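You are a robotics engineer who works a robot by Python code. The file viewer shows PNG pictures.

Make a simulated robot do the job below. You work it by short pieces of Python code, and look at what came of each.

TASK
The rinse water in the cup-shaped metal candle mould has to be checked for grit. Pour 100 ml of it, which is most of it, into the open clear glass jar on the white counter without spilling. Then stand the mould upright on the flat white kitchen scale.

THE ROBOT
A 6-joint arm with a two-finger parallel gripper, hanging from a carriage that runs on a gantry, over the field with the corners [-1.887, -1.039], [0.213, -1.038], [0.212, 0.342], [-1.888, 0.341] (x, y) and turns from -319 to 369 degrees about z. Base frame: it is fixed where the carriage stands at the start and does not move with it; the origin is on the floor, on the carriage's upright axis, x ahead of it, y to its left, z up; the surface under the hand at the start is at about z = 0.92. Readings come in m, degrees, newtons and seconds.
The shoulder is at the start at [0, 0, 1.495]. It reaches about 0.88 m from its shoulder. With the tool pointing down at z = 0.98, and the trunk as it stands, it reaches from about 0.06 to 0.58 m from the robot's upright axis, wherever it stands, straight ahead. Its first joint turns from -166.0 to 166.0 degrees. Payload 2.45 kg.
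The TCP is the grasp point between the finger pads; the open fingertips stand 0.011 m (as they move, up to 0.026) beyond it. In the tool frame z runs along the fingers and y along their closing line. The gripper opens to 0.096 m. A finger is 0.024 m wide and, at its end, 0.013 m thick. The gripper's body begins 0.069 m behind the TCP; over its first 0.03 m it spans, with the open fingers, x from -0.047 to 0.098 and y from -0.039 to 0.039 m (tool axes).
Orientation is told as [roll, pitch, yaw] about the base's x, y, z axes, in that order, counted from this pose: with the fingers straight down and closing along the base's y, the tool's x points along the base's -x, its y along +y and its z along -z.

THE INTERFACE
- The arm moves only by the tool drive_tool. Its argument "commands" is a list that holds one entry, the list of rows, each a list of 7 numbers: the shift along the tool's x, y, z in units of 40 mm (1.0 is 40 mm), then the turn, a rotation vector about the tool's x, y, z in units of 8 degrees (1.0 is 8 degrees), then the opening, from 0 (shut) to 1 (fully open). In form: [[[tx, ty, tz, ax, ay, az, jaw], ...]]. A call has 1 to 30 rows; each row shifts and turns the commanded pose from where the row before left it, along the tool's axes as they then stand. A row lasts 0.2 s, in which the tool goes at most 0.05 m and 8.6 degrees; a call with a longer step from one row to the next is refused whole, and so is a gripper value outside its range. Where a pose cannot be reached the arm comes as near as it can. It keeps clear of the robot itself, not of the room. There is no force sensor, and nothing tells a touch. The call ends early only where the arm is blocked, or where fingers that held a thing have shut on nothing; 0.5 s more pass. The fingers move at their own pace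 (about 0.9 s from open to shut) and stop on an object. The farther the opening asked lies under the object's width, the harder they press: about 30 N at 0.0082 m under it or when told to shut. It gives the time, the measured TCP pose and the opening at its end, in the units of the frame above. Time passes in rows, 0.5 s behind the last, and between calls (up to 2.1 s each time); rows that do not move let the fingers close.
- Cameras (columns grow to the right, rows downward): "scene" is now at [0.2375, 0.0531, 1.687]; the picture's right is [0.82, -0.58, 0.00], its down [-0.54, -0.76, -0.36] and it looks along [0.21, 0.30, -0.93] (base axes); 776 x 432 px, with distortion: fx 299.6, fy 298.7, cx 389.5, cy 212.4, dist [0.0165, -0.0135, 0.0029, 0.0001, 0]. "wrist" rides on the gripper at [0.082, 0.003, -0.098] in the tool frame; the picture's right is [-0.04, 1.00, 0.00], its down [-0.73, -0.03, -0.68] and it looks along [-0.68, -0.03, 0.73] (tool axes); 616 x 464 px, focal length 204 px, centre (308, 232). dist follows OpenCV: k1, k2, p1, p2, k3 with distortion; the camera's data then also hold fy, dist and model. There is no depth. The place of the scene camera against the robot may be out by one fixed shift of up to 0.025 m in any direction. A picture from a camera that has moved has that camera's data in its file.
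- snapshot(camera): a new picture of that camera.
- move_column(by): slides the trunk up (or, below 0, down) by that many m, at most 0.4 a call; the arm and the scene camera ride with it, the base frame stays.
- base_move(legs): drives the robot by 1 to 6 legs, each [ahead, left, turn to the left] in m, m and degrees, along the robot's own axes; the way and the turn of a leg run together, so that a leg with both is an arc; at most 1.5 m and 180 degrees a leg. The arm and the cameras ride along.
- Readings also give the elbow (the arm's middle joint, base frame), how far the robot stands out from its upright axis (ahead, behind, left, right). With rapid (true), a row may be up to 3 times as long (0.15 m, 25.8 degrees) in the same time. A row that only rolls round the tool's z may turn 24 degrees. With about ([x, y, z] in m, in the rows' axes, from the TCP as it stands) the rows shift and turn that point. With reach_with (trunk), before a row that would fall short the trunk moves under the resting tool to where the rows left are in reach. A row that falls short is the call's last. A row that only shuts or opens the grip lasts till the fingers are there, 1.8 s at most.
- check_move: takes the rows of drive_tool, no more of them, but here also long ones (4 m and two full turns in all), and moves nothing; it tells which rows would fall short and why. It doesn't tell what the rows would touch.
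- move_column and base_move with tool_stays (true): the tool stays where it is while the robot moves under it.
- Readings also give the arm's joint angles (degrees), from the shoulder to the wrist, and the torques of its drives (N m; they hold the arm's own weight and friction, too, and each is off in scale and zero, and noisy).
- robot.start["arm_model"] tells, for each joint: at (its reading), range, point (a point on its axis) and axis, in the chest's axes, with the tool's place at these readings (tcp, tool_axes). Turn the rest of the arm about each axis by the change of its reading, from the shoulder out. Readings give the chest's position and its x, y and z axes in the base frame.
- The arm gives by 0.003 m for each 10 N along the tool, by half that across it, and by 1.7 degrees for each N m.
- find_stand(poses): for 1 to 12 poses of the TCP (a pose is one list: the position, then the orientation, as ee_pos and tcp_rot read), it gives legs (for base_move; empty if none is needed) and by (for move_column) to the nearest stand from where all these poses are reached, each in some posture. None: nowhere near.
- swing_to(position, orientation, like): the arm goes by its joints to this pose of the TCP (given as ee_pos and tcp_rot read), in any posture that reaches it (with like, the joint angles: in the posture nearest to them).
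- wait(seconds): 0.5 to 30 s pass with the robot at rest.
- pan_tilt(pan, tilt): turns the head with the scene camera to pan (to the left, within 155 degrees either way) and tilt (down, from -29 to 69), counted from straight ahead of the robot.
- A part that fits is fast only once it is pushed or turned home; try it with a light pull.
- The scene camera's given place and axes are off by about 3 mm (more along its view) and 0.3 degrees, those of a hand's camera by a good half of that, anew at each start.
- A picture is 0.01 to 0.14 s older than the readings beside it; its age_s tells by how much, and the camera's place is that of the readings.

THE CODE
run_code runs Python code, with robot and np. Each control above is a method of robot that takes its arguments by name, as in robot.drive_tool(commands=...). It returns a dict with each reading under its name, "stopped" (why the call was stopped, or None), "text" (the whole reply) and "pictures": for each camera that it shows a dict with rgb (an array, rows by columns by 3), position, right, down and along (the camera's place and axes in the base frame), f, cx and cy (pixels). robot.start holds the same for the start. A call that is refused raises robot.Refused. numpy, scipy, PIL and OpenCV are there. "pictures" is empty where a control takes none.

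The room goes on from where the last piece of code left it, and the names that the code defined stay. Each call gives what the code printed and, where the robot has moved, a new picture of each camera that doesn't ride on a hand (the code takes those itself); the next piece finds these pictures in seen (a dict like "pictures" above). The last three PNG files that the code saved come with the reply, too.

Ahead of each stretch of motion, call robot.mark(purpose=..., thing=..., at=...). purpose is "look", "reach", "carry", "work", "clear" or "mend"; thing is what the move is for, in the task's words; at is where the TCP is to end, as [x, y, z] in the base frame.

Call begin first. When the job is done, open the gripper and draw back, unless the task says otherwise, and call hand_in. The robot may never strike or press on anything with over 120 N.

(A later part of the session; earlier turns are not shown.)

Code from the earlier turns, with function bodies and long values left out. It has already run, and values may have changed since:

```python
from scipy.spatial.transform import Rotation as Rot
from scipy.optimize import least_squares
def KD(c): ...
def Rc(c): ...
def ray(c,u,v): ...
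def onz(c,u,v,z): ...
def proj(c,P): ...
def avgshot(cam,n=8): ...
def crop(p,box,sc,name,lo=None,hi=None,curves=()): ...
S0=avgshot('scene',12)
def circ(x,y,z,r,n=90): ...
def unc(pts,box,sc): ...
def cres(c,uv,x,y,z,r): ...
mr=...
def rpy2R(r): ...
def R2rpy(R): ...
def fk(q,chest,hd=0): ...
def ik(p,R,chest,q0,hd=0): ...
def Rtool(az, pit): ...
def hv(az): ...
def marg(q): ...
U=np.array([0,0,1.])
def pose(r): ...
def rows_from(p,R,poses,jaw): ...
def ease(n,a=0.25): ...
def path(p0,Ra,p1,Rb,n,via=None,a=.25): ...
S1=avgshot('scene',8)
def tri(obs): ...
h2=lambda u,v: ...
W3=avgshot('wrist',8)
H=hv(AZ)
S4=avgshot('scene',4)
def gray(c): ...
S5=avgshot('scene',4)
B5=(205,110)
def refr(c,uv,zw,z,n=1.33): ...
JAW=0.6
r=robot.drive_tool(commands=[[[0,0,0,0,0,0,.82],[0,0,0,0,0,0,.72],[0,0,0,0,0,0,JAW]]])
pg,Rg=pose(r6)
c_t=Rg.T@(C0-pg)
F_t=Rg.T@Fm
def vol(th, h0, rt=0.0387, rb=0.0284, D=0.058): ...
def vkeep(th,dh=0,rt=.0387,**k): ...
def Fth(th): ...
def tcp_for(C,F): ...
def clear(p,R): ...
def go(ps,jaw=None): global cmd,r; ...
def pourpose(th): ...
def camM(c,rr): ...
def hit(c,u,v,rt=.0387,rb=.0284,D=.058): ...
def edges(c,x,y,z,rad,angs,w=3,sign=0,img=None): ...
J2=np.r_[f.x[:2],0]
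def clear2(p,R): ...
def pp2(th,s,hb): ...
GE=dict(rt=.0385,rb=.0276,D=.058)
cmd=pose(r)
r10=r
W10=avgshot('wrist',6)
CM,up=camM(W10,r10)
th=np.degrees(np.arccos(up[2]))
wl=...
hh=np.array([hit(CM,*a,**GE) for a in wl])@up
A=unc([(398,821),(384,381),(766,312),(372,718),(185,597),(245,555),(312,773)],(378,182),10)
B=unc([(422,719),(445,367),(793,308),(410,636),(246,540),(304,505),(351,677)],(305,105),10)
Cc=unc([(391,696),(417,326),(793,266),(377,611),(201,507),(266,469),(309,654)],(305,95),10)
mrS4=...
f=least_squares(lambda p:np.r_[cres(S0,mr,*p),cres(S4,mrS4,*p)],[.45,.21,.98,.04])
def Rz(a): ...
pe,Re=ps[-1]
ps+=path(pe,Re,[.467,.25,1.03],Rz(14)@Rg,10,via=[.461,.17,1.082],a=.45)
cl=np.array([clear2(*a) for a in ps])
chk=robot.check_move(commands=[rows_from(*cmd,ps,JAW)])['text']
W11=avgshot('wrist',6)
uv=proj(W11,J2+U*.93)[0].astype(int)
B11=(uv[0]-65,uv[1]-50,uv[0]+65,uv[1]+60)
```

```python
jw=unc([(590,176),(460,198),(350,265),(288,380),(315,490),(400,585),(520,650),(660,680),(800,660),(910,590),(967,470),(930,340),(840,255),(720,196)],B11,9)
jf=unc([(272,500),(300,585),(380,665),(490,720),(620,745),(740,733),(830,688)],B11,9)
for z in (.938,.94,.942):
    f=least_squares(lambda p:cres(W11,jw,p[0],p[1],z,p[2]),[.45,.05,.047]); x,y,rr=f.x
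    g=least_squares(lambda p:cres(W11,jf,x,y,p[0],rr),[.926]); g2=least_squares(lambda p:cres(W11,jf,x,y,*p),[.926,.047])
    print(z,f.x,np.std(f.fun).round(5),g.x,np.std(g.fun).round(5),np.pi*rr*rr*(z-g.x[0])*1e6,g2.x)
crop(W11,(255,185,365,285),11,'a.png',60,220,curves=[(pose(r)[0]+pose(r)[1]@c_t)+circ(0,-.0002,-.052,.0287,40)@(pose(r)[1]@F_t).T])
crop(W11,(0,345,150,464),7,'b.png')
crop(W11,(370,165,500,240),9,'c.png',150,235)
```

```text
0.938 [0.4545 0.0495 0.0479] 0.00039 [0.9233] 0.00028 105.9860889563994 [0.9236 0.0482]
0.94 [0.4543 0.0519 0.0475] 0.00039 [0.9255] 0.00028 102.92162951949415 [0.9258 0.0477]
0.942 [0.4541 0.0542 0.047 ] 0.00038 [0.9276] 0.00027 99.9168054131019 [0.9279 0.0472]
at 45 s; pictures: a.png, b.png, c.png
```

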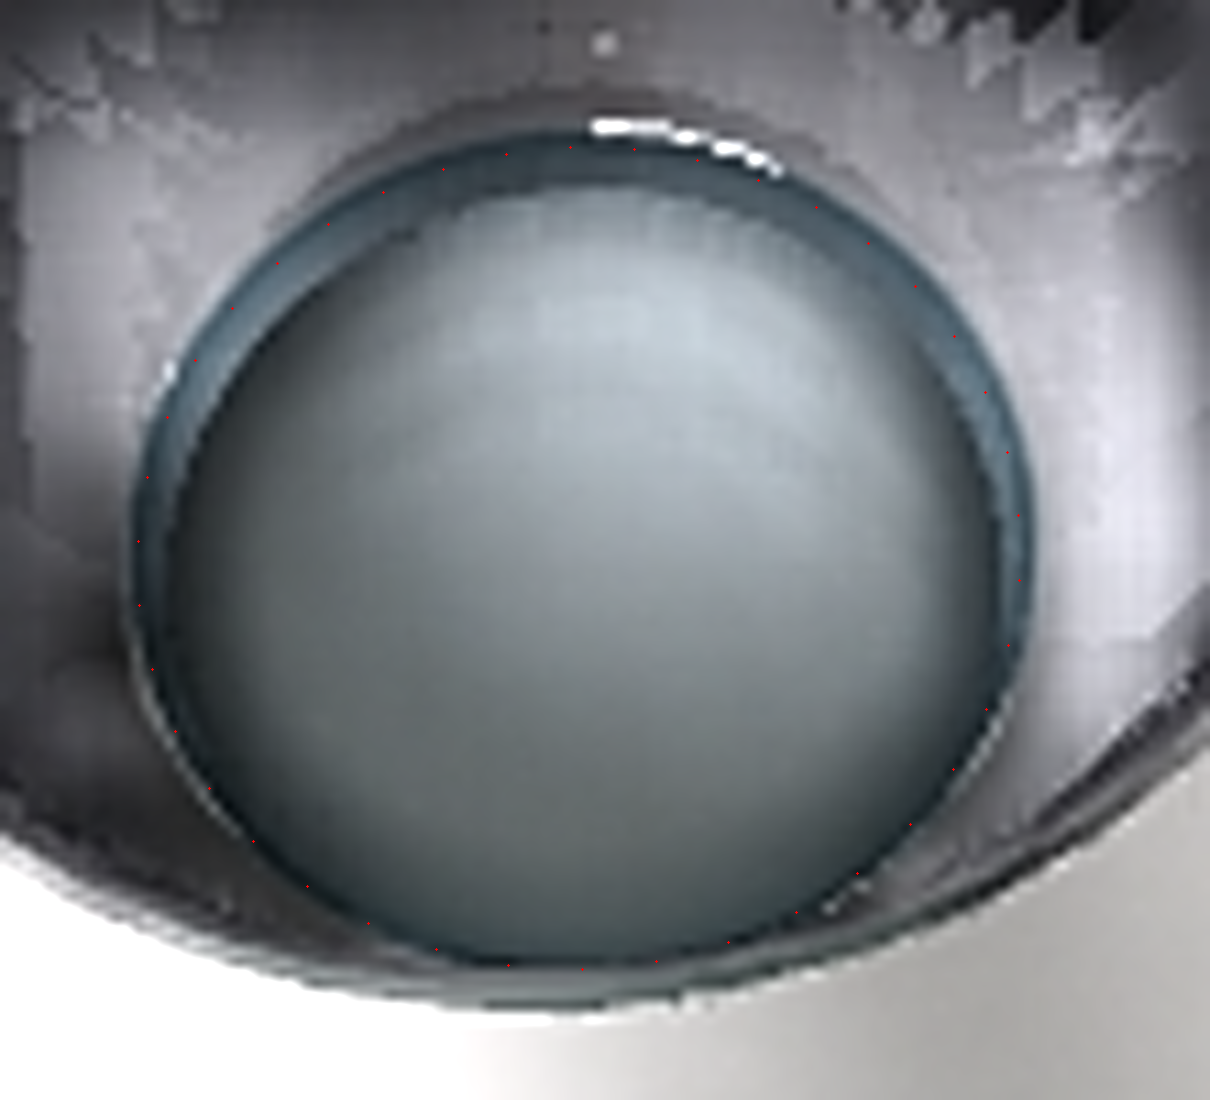

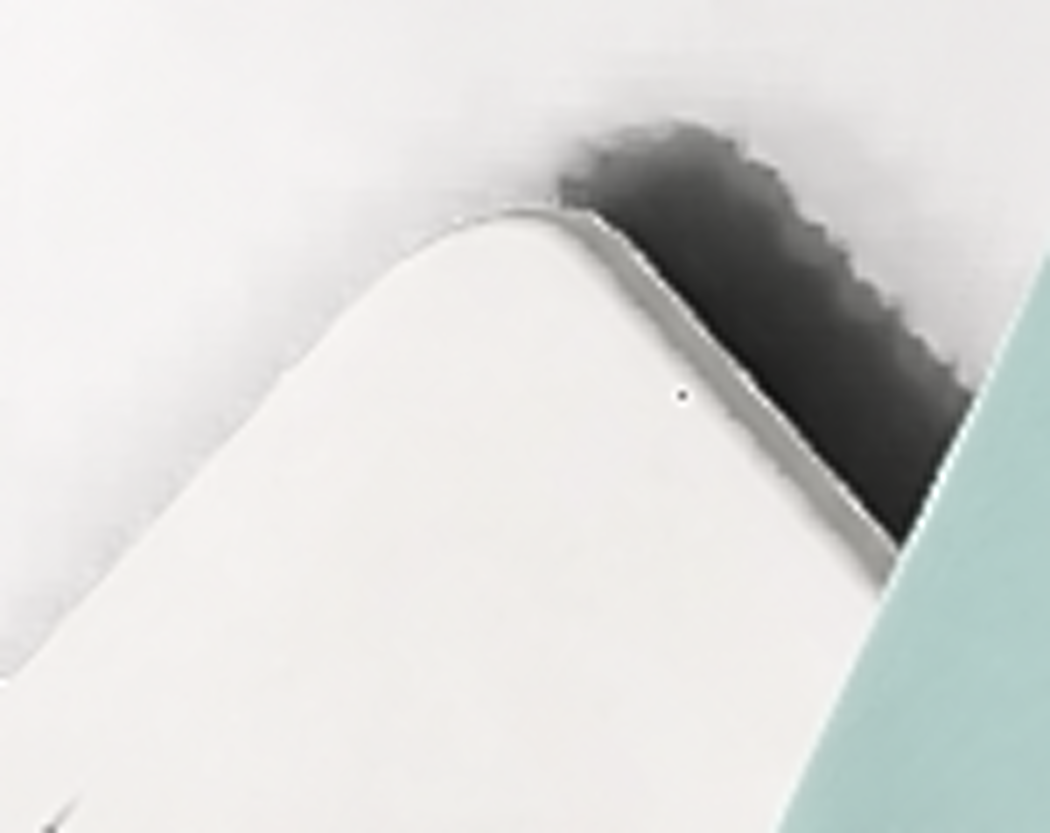

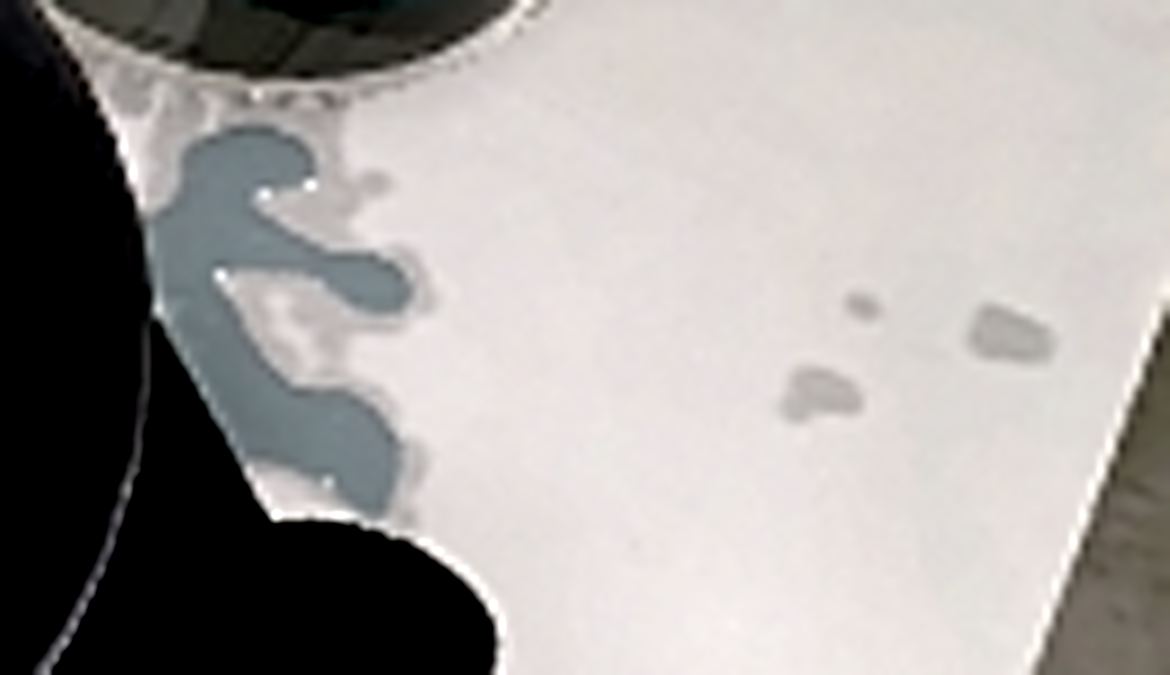

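```python
RP=Rz(42)@Rg; PS=np.array([.485,.528,0])
ps=path(*cmd,PS+U*.986,RP,12,via=[.483,.49,1.035],a=.4)
q=np.array(r['joint angles'])
for a in ps[2::3]+[(PS+U*.97,RP)]:
    q,e=ik(*a,r['chest position'],q); print(q.round(0),round(e,4))
chk=robot.check_move(commands=[rows_from(*cmd,ps+[(PS+U*.968,RP)],JAW)])['text'];print(chk); assert 'every row' in chk
robot.mark(purpose='carry',thing='candle mould to the kitchen scale',at=[.485,.528,.972])
go(ps)
r12=r;W12=avgshot('wrist',6); crop(W12,(0,0,616,464),2,'w.png')
uv=proj(W12,[.574,.534,.943])[0].astype(int); B12=(uv[0]-50,uv[1]-30,uv[0]+50,uv[1]+30); print(B12); crop(W12,B12,10,'a.png')
```

```text
[-21.  10.   0.  69. -67. -70. -86.] 0.0
[-35.  17.   0.  57. -68. -72. -80.] 0.0
[-41.  24.   0.  41. -72. -65. -72.] 0.0
[-42.  25.   0.  36. -75. -62. -69.] 0.0
[-42.  32.   0.  19. -80. -59. -58.] 0.0
every row is in reach
t 48.1 stopped None pos [0.4835 0.5273 0.9867] err [-0.0015 -0.0007  0.0007] [0.17 0.14 0.08] w 0.0716 [-42.2, 24.4, 0.0, 37.2, -74.7, -61.6, -69.9]
(np.int64(207), np.int64(141), np.int64(307), np.int64(201))
at 48 s; pictures: scene, w.png, a.png
```

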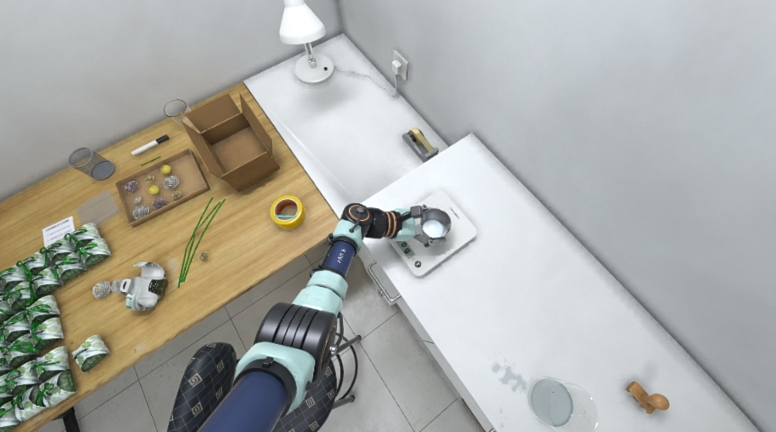

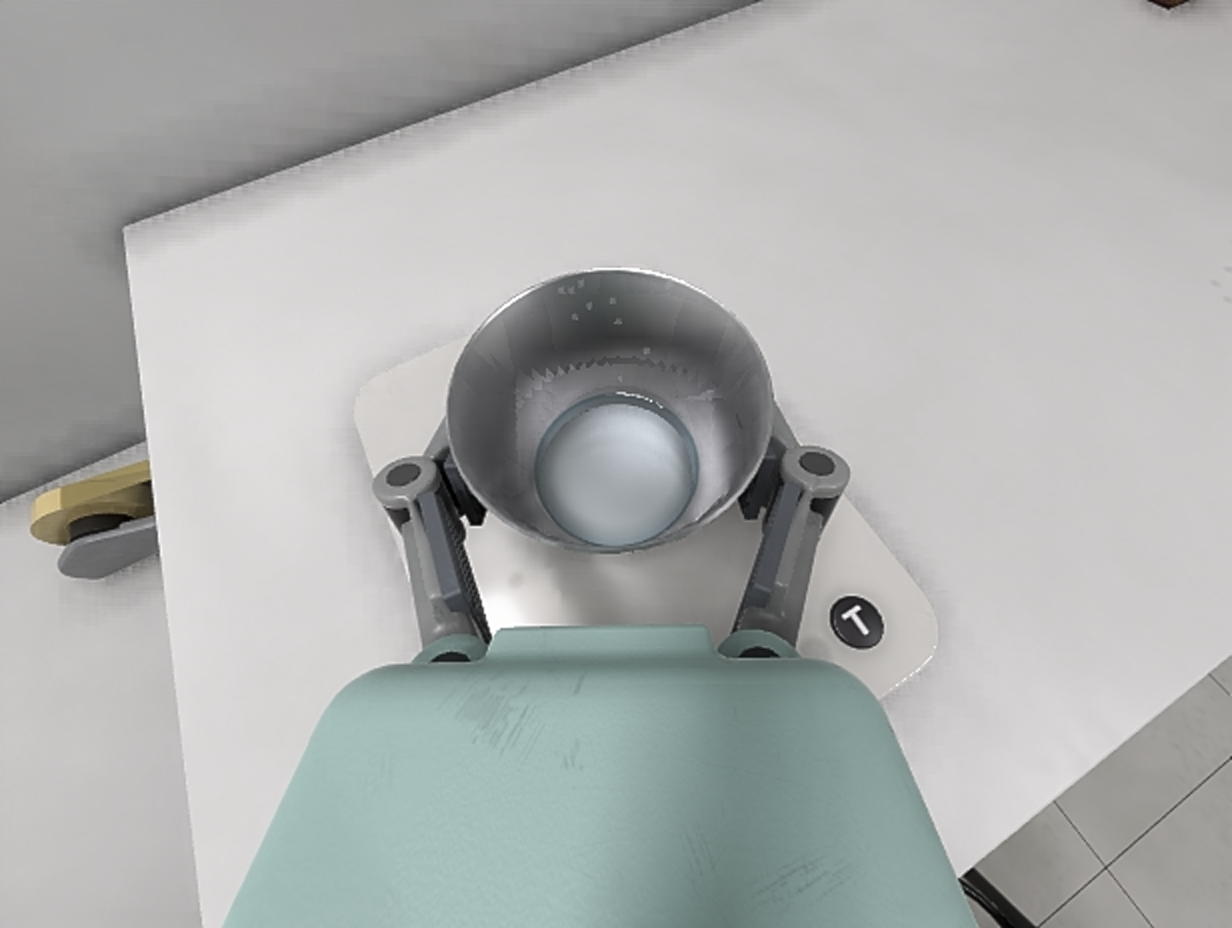

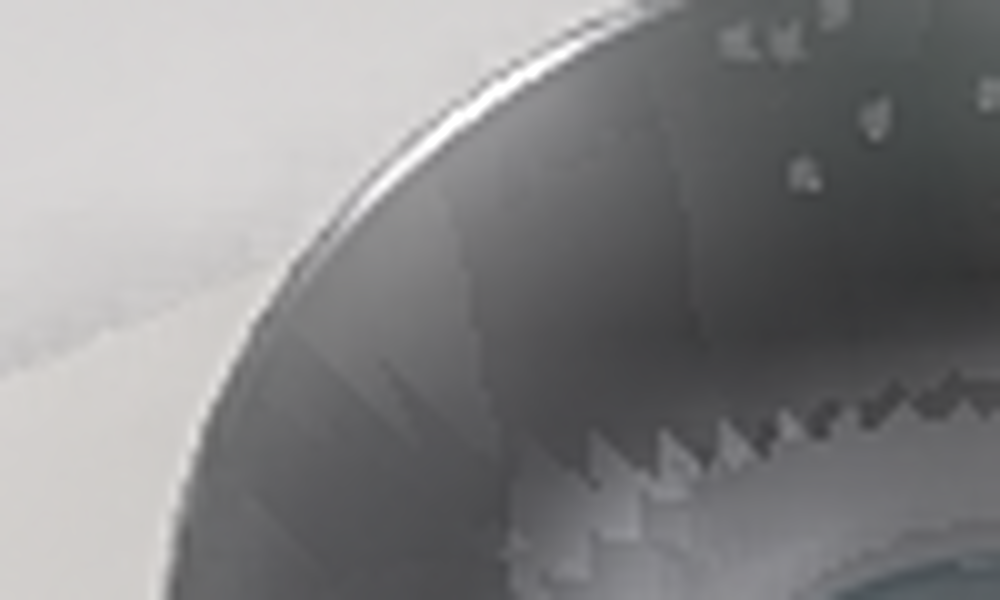

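```python
e11=unc([(620,275),(880,595),(250,410)],(0,345),7)
for z in (.938,.94,.942,.944,.946):
    a,b=onz(W12,*h2(857,621),z),onz(W12,*h2(517,580),z)
    print(z,round(np.linalg.norm(a-b),4),'edge y',onz(W11,*e11[0],z)[:2],onz(W11,*e11[1],z)[:2],onz(W12,*h2(850,500),z)[:2],onz(W12,*h2(920,590),z)[:2],'far x',onz(W11,*e11[2],z)[:2],onz(W12,*h2(420,355),z)[:2])
S12=avgshot('scene',4);crop(S12,(378,182,488,282),10,'a.png')
```

```text
0.938 0.1293 edge y [0.5693 0.4493] [0.5162 0.4505] [0.4342 0.446 ] [0.3941 0.447 ] far x [0.5961 0.4834] [0.5963 0.5785]
0.94 0.1277 edge y [0.568  0.4478] [0.5154 0.449 ] [0.4342 0.4472] [0.3946 0.4483] far x [0.5945 0.4816] [0.5944 0.5781]
0.942 0.1262 edge y [0.5667 0.4462] [0.5145 0.4475] [0.4342 0.4485] [0.3951 0.4495] far x [0.5929 0.4797] [0.5924 0.5777]
0.944 0.1246 edge y [0.5654 0.4447] [0.5137 0.4459] [0.4342 0.4497] [0.3956 0.4507] far x [0.5913 0.4779] [0.5904 0.5773]
0.946 0.123 edge y [0.564  0.4432] [0.5129 0.4444] [0.4342 0.4509] [0.3961 0.4519] far x [0.5897 0.476 ] [0.5885 0.577 ]
at 48 s; pictures: a.png
```

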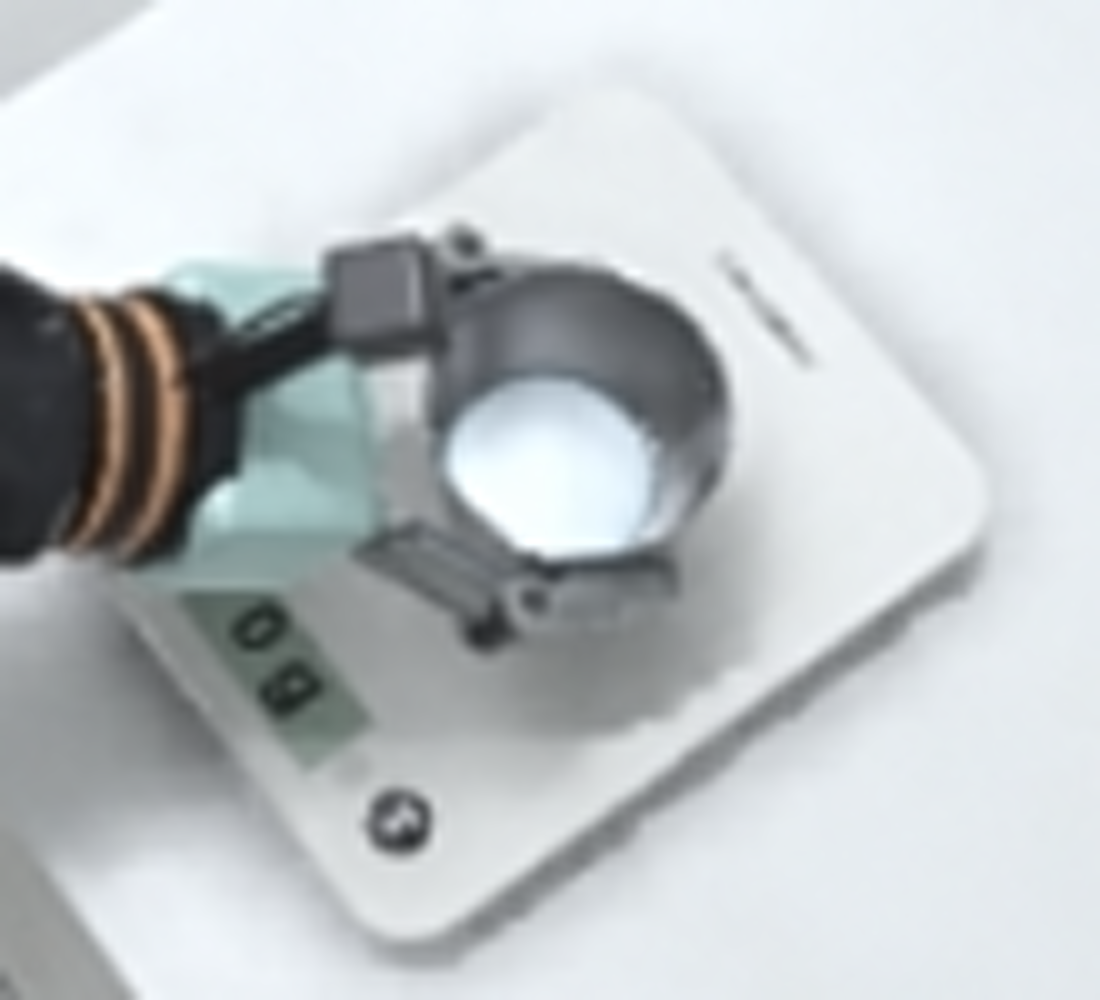

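```python
go(path(*cmd,PS+U*.9712,RP,4,a=.5))
S13=avgshot('scene',4);crop(S13,(378,182,488,282),10,'a.png')
```

```text
t 49.1 stopped None pos [0.4845 0.5275 0.9717] err [-0.0005 -0.0005  0.0005] [0.09 0.07 0.09] w 0.0716 [-42.2, 29.0, 0.0, 25.3, -78.8, -59.9, -61.8]
at 49 s; pictures: scene, a.png
```

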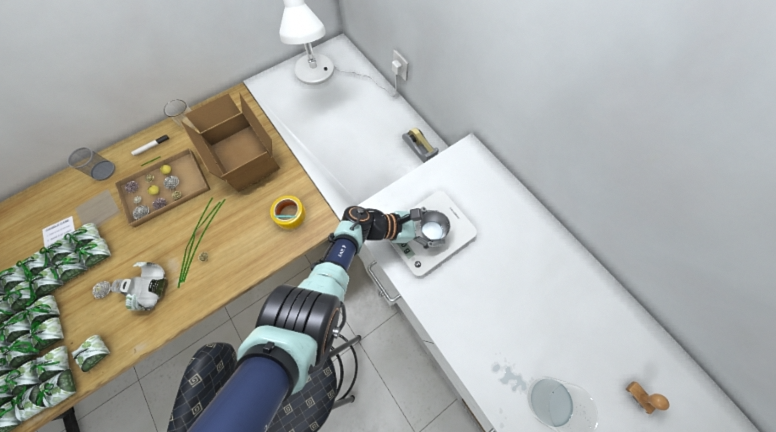

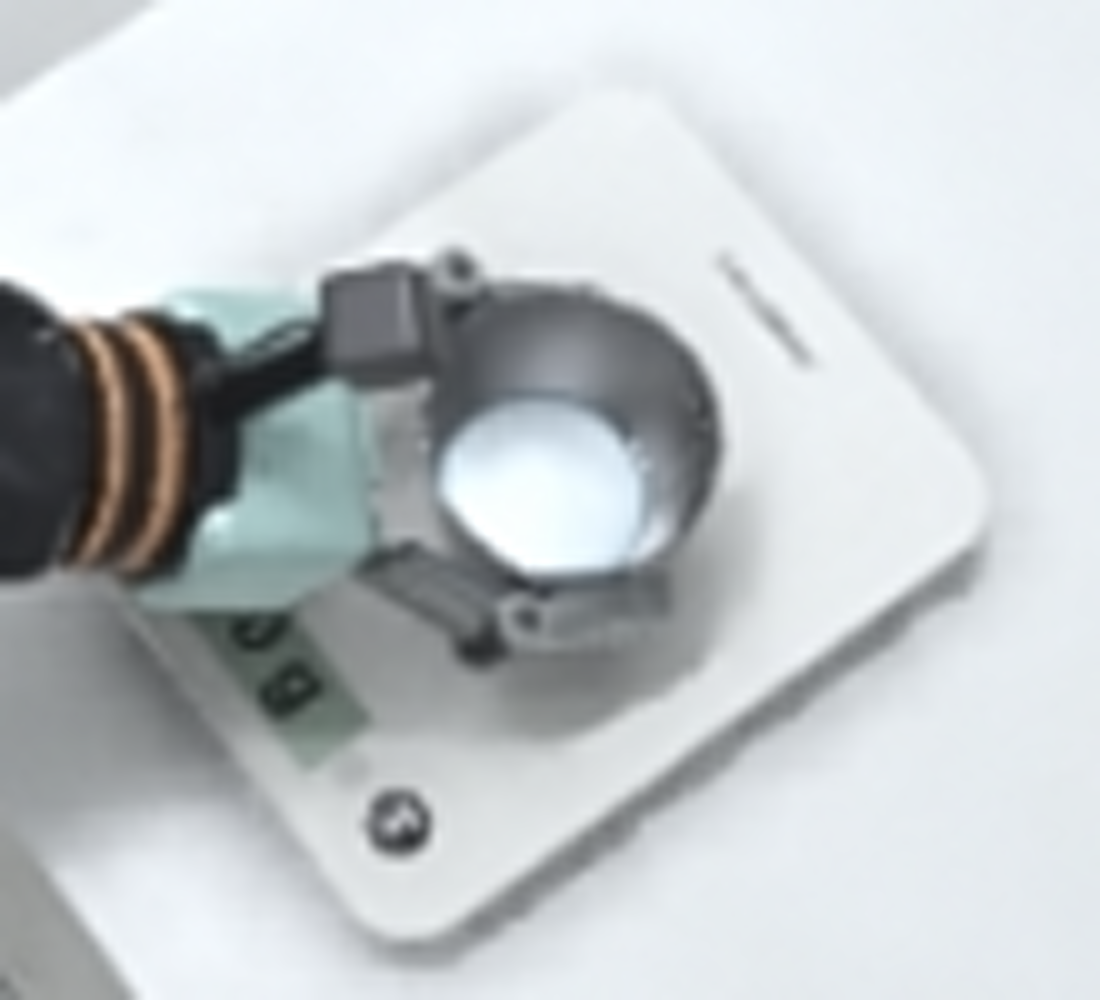

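```python
S13=avgshot('scene',4);crop(S13,(390,230,430,275),20,'a.png')
```

```text
at 49 s; pictures: a.png
```

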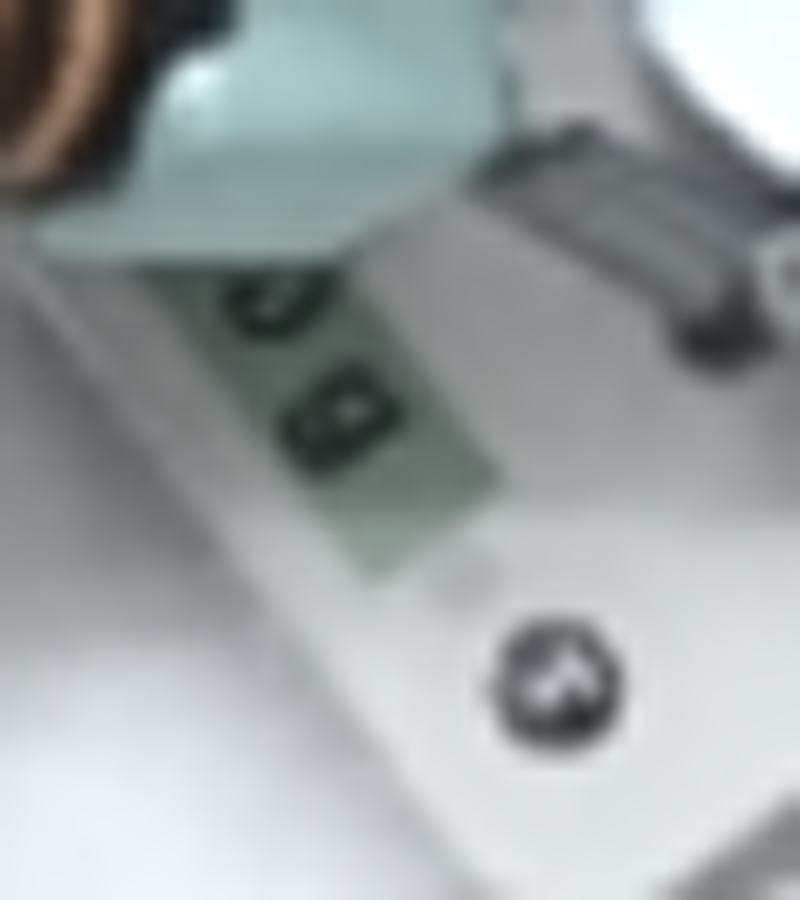

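```python
go(path(*cmd,PS+U*.9687,RP,2,a=.5))
S13=avgshot('scene',4);crop(S13,(390,230,430,275),20,'a.png');print(r['joint torques'])
```

```text
t 49.8 stopped None pos [0.4849 0.5286 0.9719] err [-0.0001  0.0006  0.0032] [-0.09 -0.18 -0.  ] w 0.0716 [-42.3, 30.5, 0.0, 22.1, -79.8, -59.8, -59.7]
[-0.61, 14.09, 0.31, 3.51, 0.2, 0.57, -0.02]
at 50 s; pictures: scene, a.png
```

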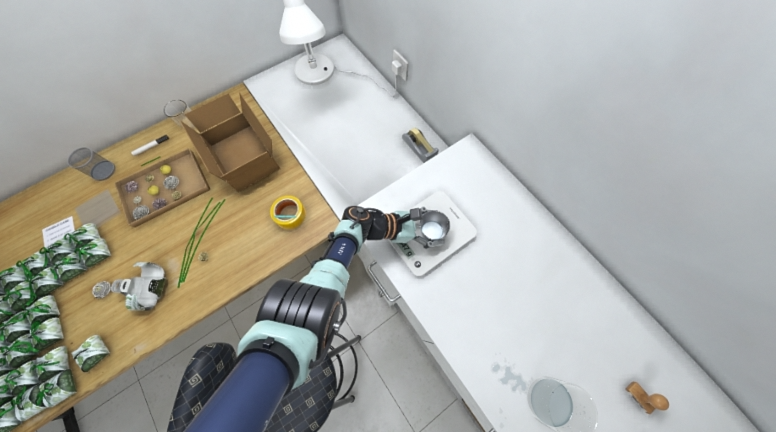

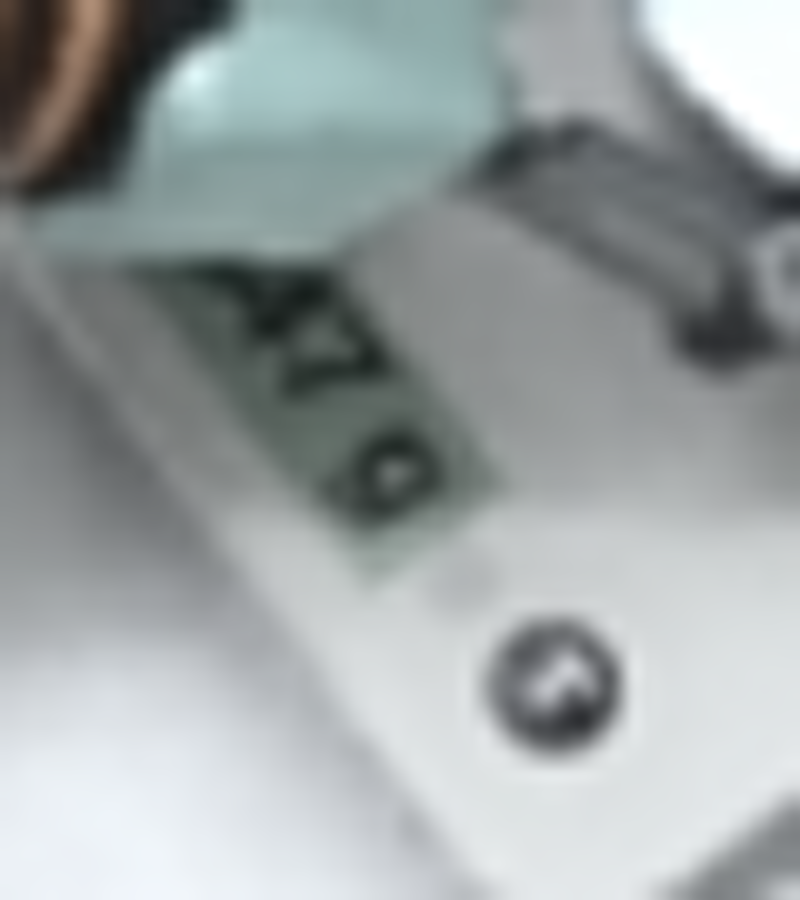

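```python
Hp=Rz(42)@H; end=cmd[0]-.10*Hp+U*.11
robot.mark(purpose='clear',thing='candle mould',at=end.tolist())
ps=[cmd]+path(*cmd,end,RP,8,via=cmd[0]-.07*Hp+U*.04,a=.45)
chk=robot.check_move(commands=[rows_from(*cmd,ps,1)])['text'];print(chk); assert 'every row' in chk
go(ps,1)
S14=avgshot('scene',4);W14=avgshot('wrist',4);crop(S14,(370,170,700,432),4,'a.png');crop(W14,(0,0,616,464),2,'w.png')
```

```text
every row is in reach
t 52.4 stopped None pos [0.3961 0.5742 1.0789] err [-0.0006 -0.0007  0.0002] [-0.04  0.02  0.11] w 0.0957 [-55.5, 11.4, 0.0, 75.6, -64.8, -82.8, -90.1]
at 52 s; pictures: scene, a.png, w.png
```

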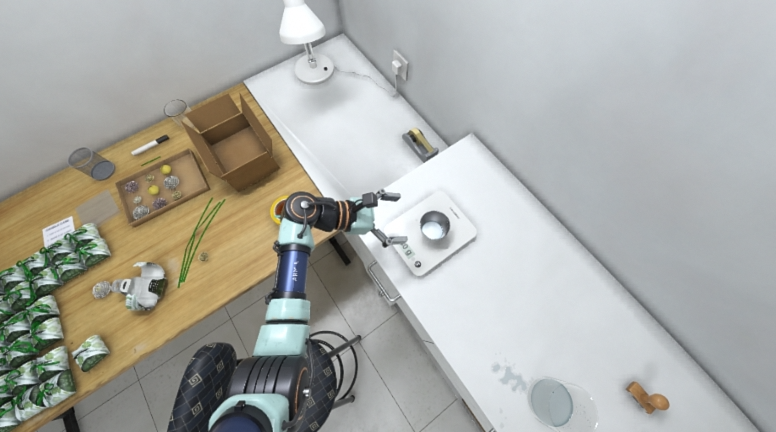

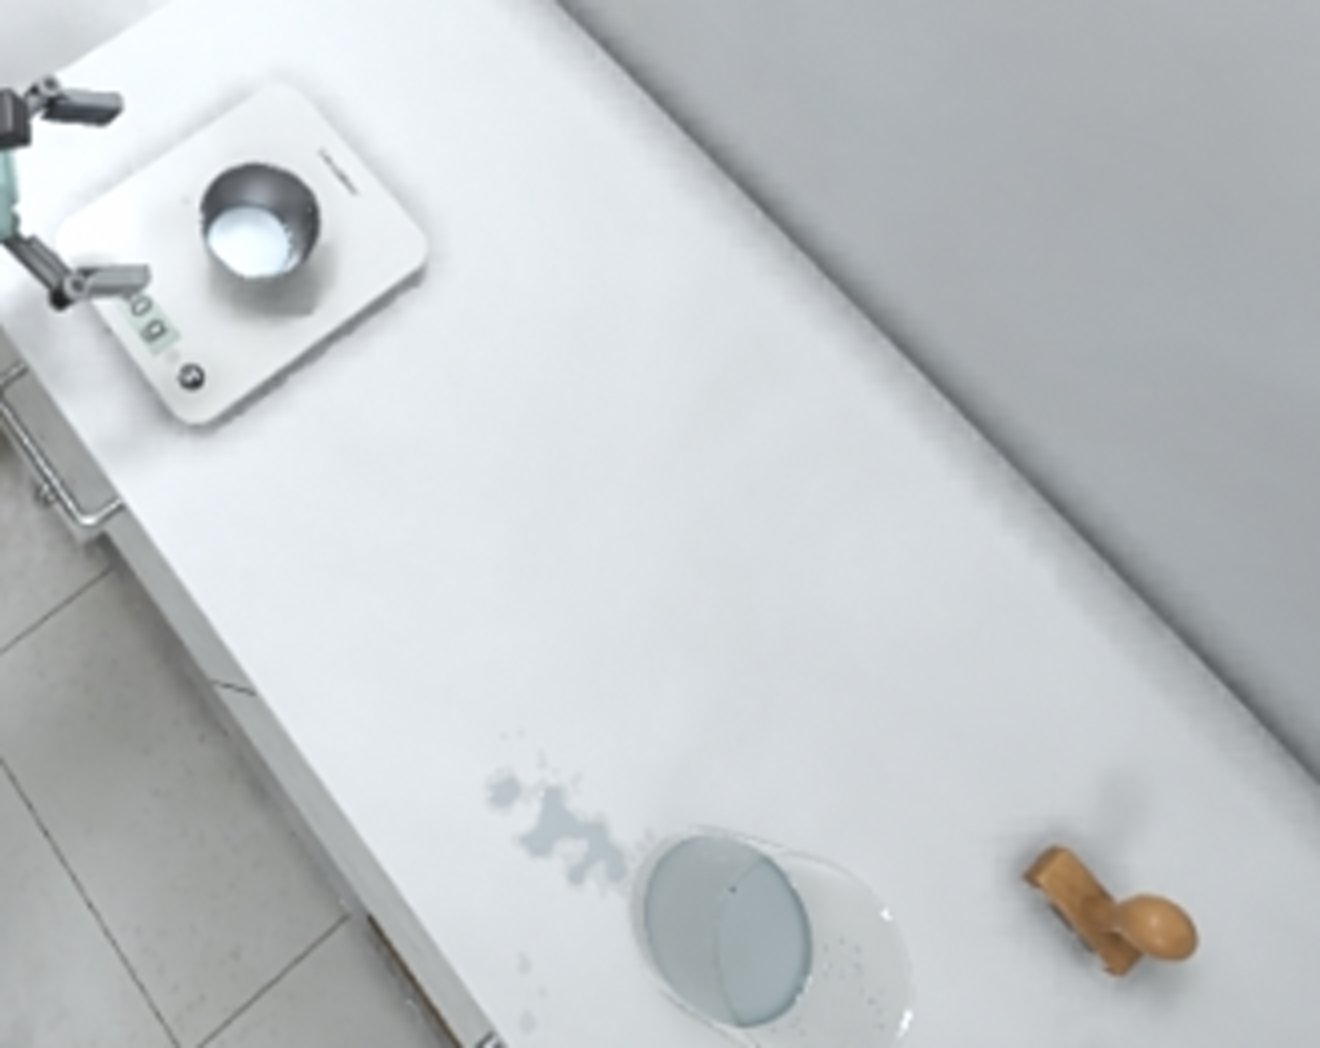

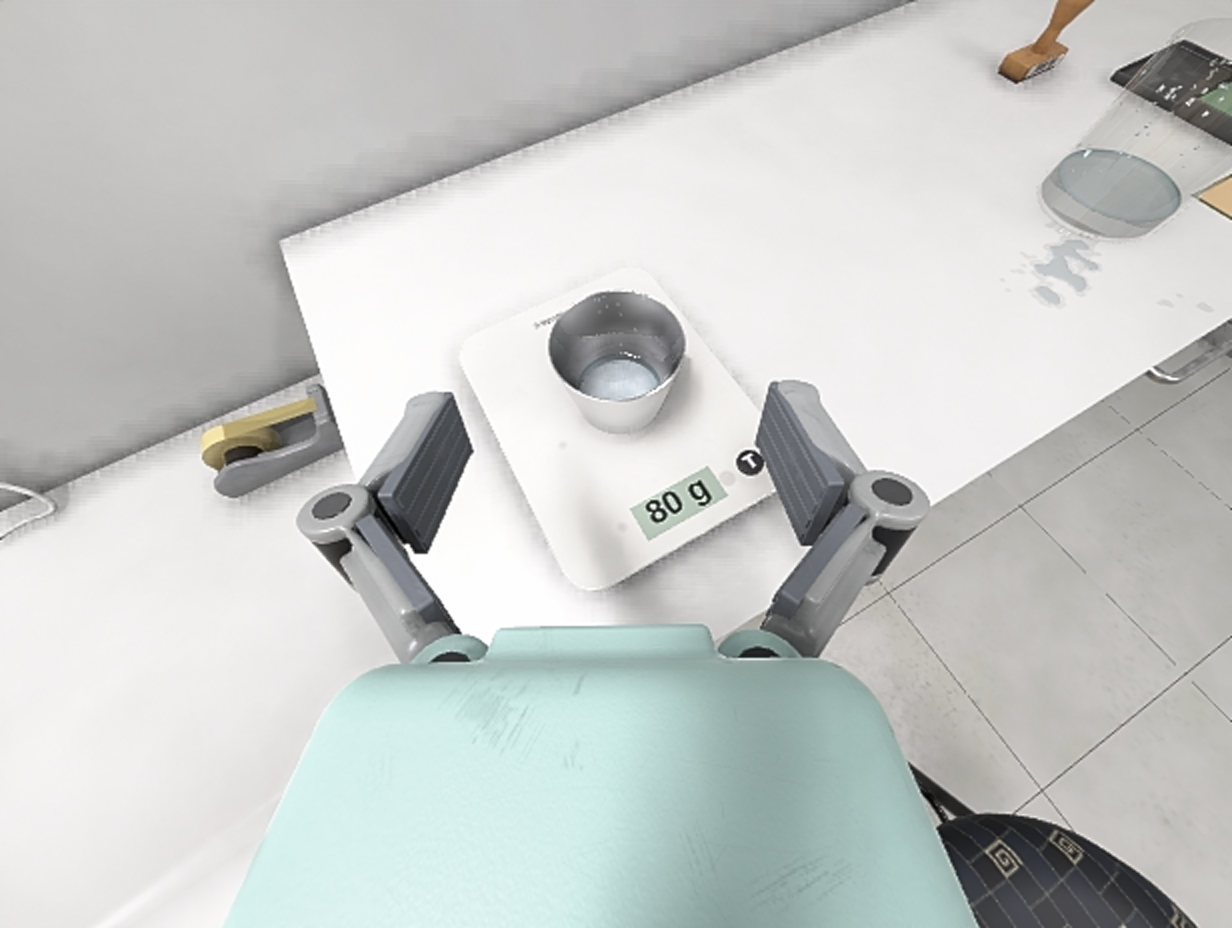

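Request:
hand_in()

```text
Handed in.
```

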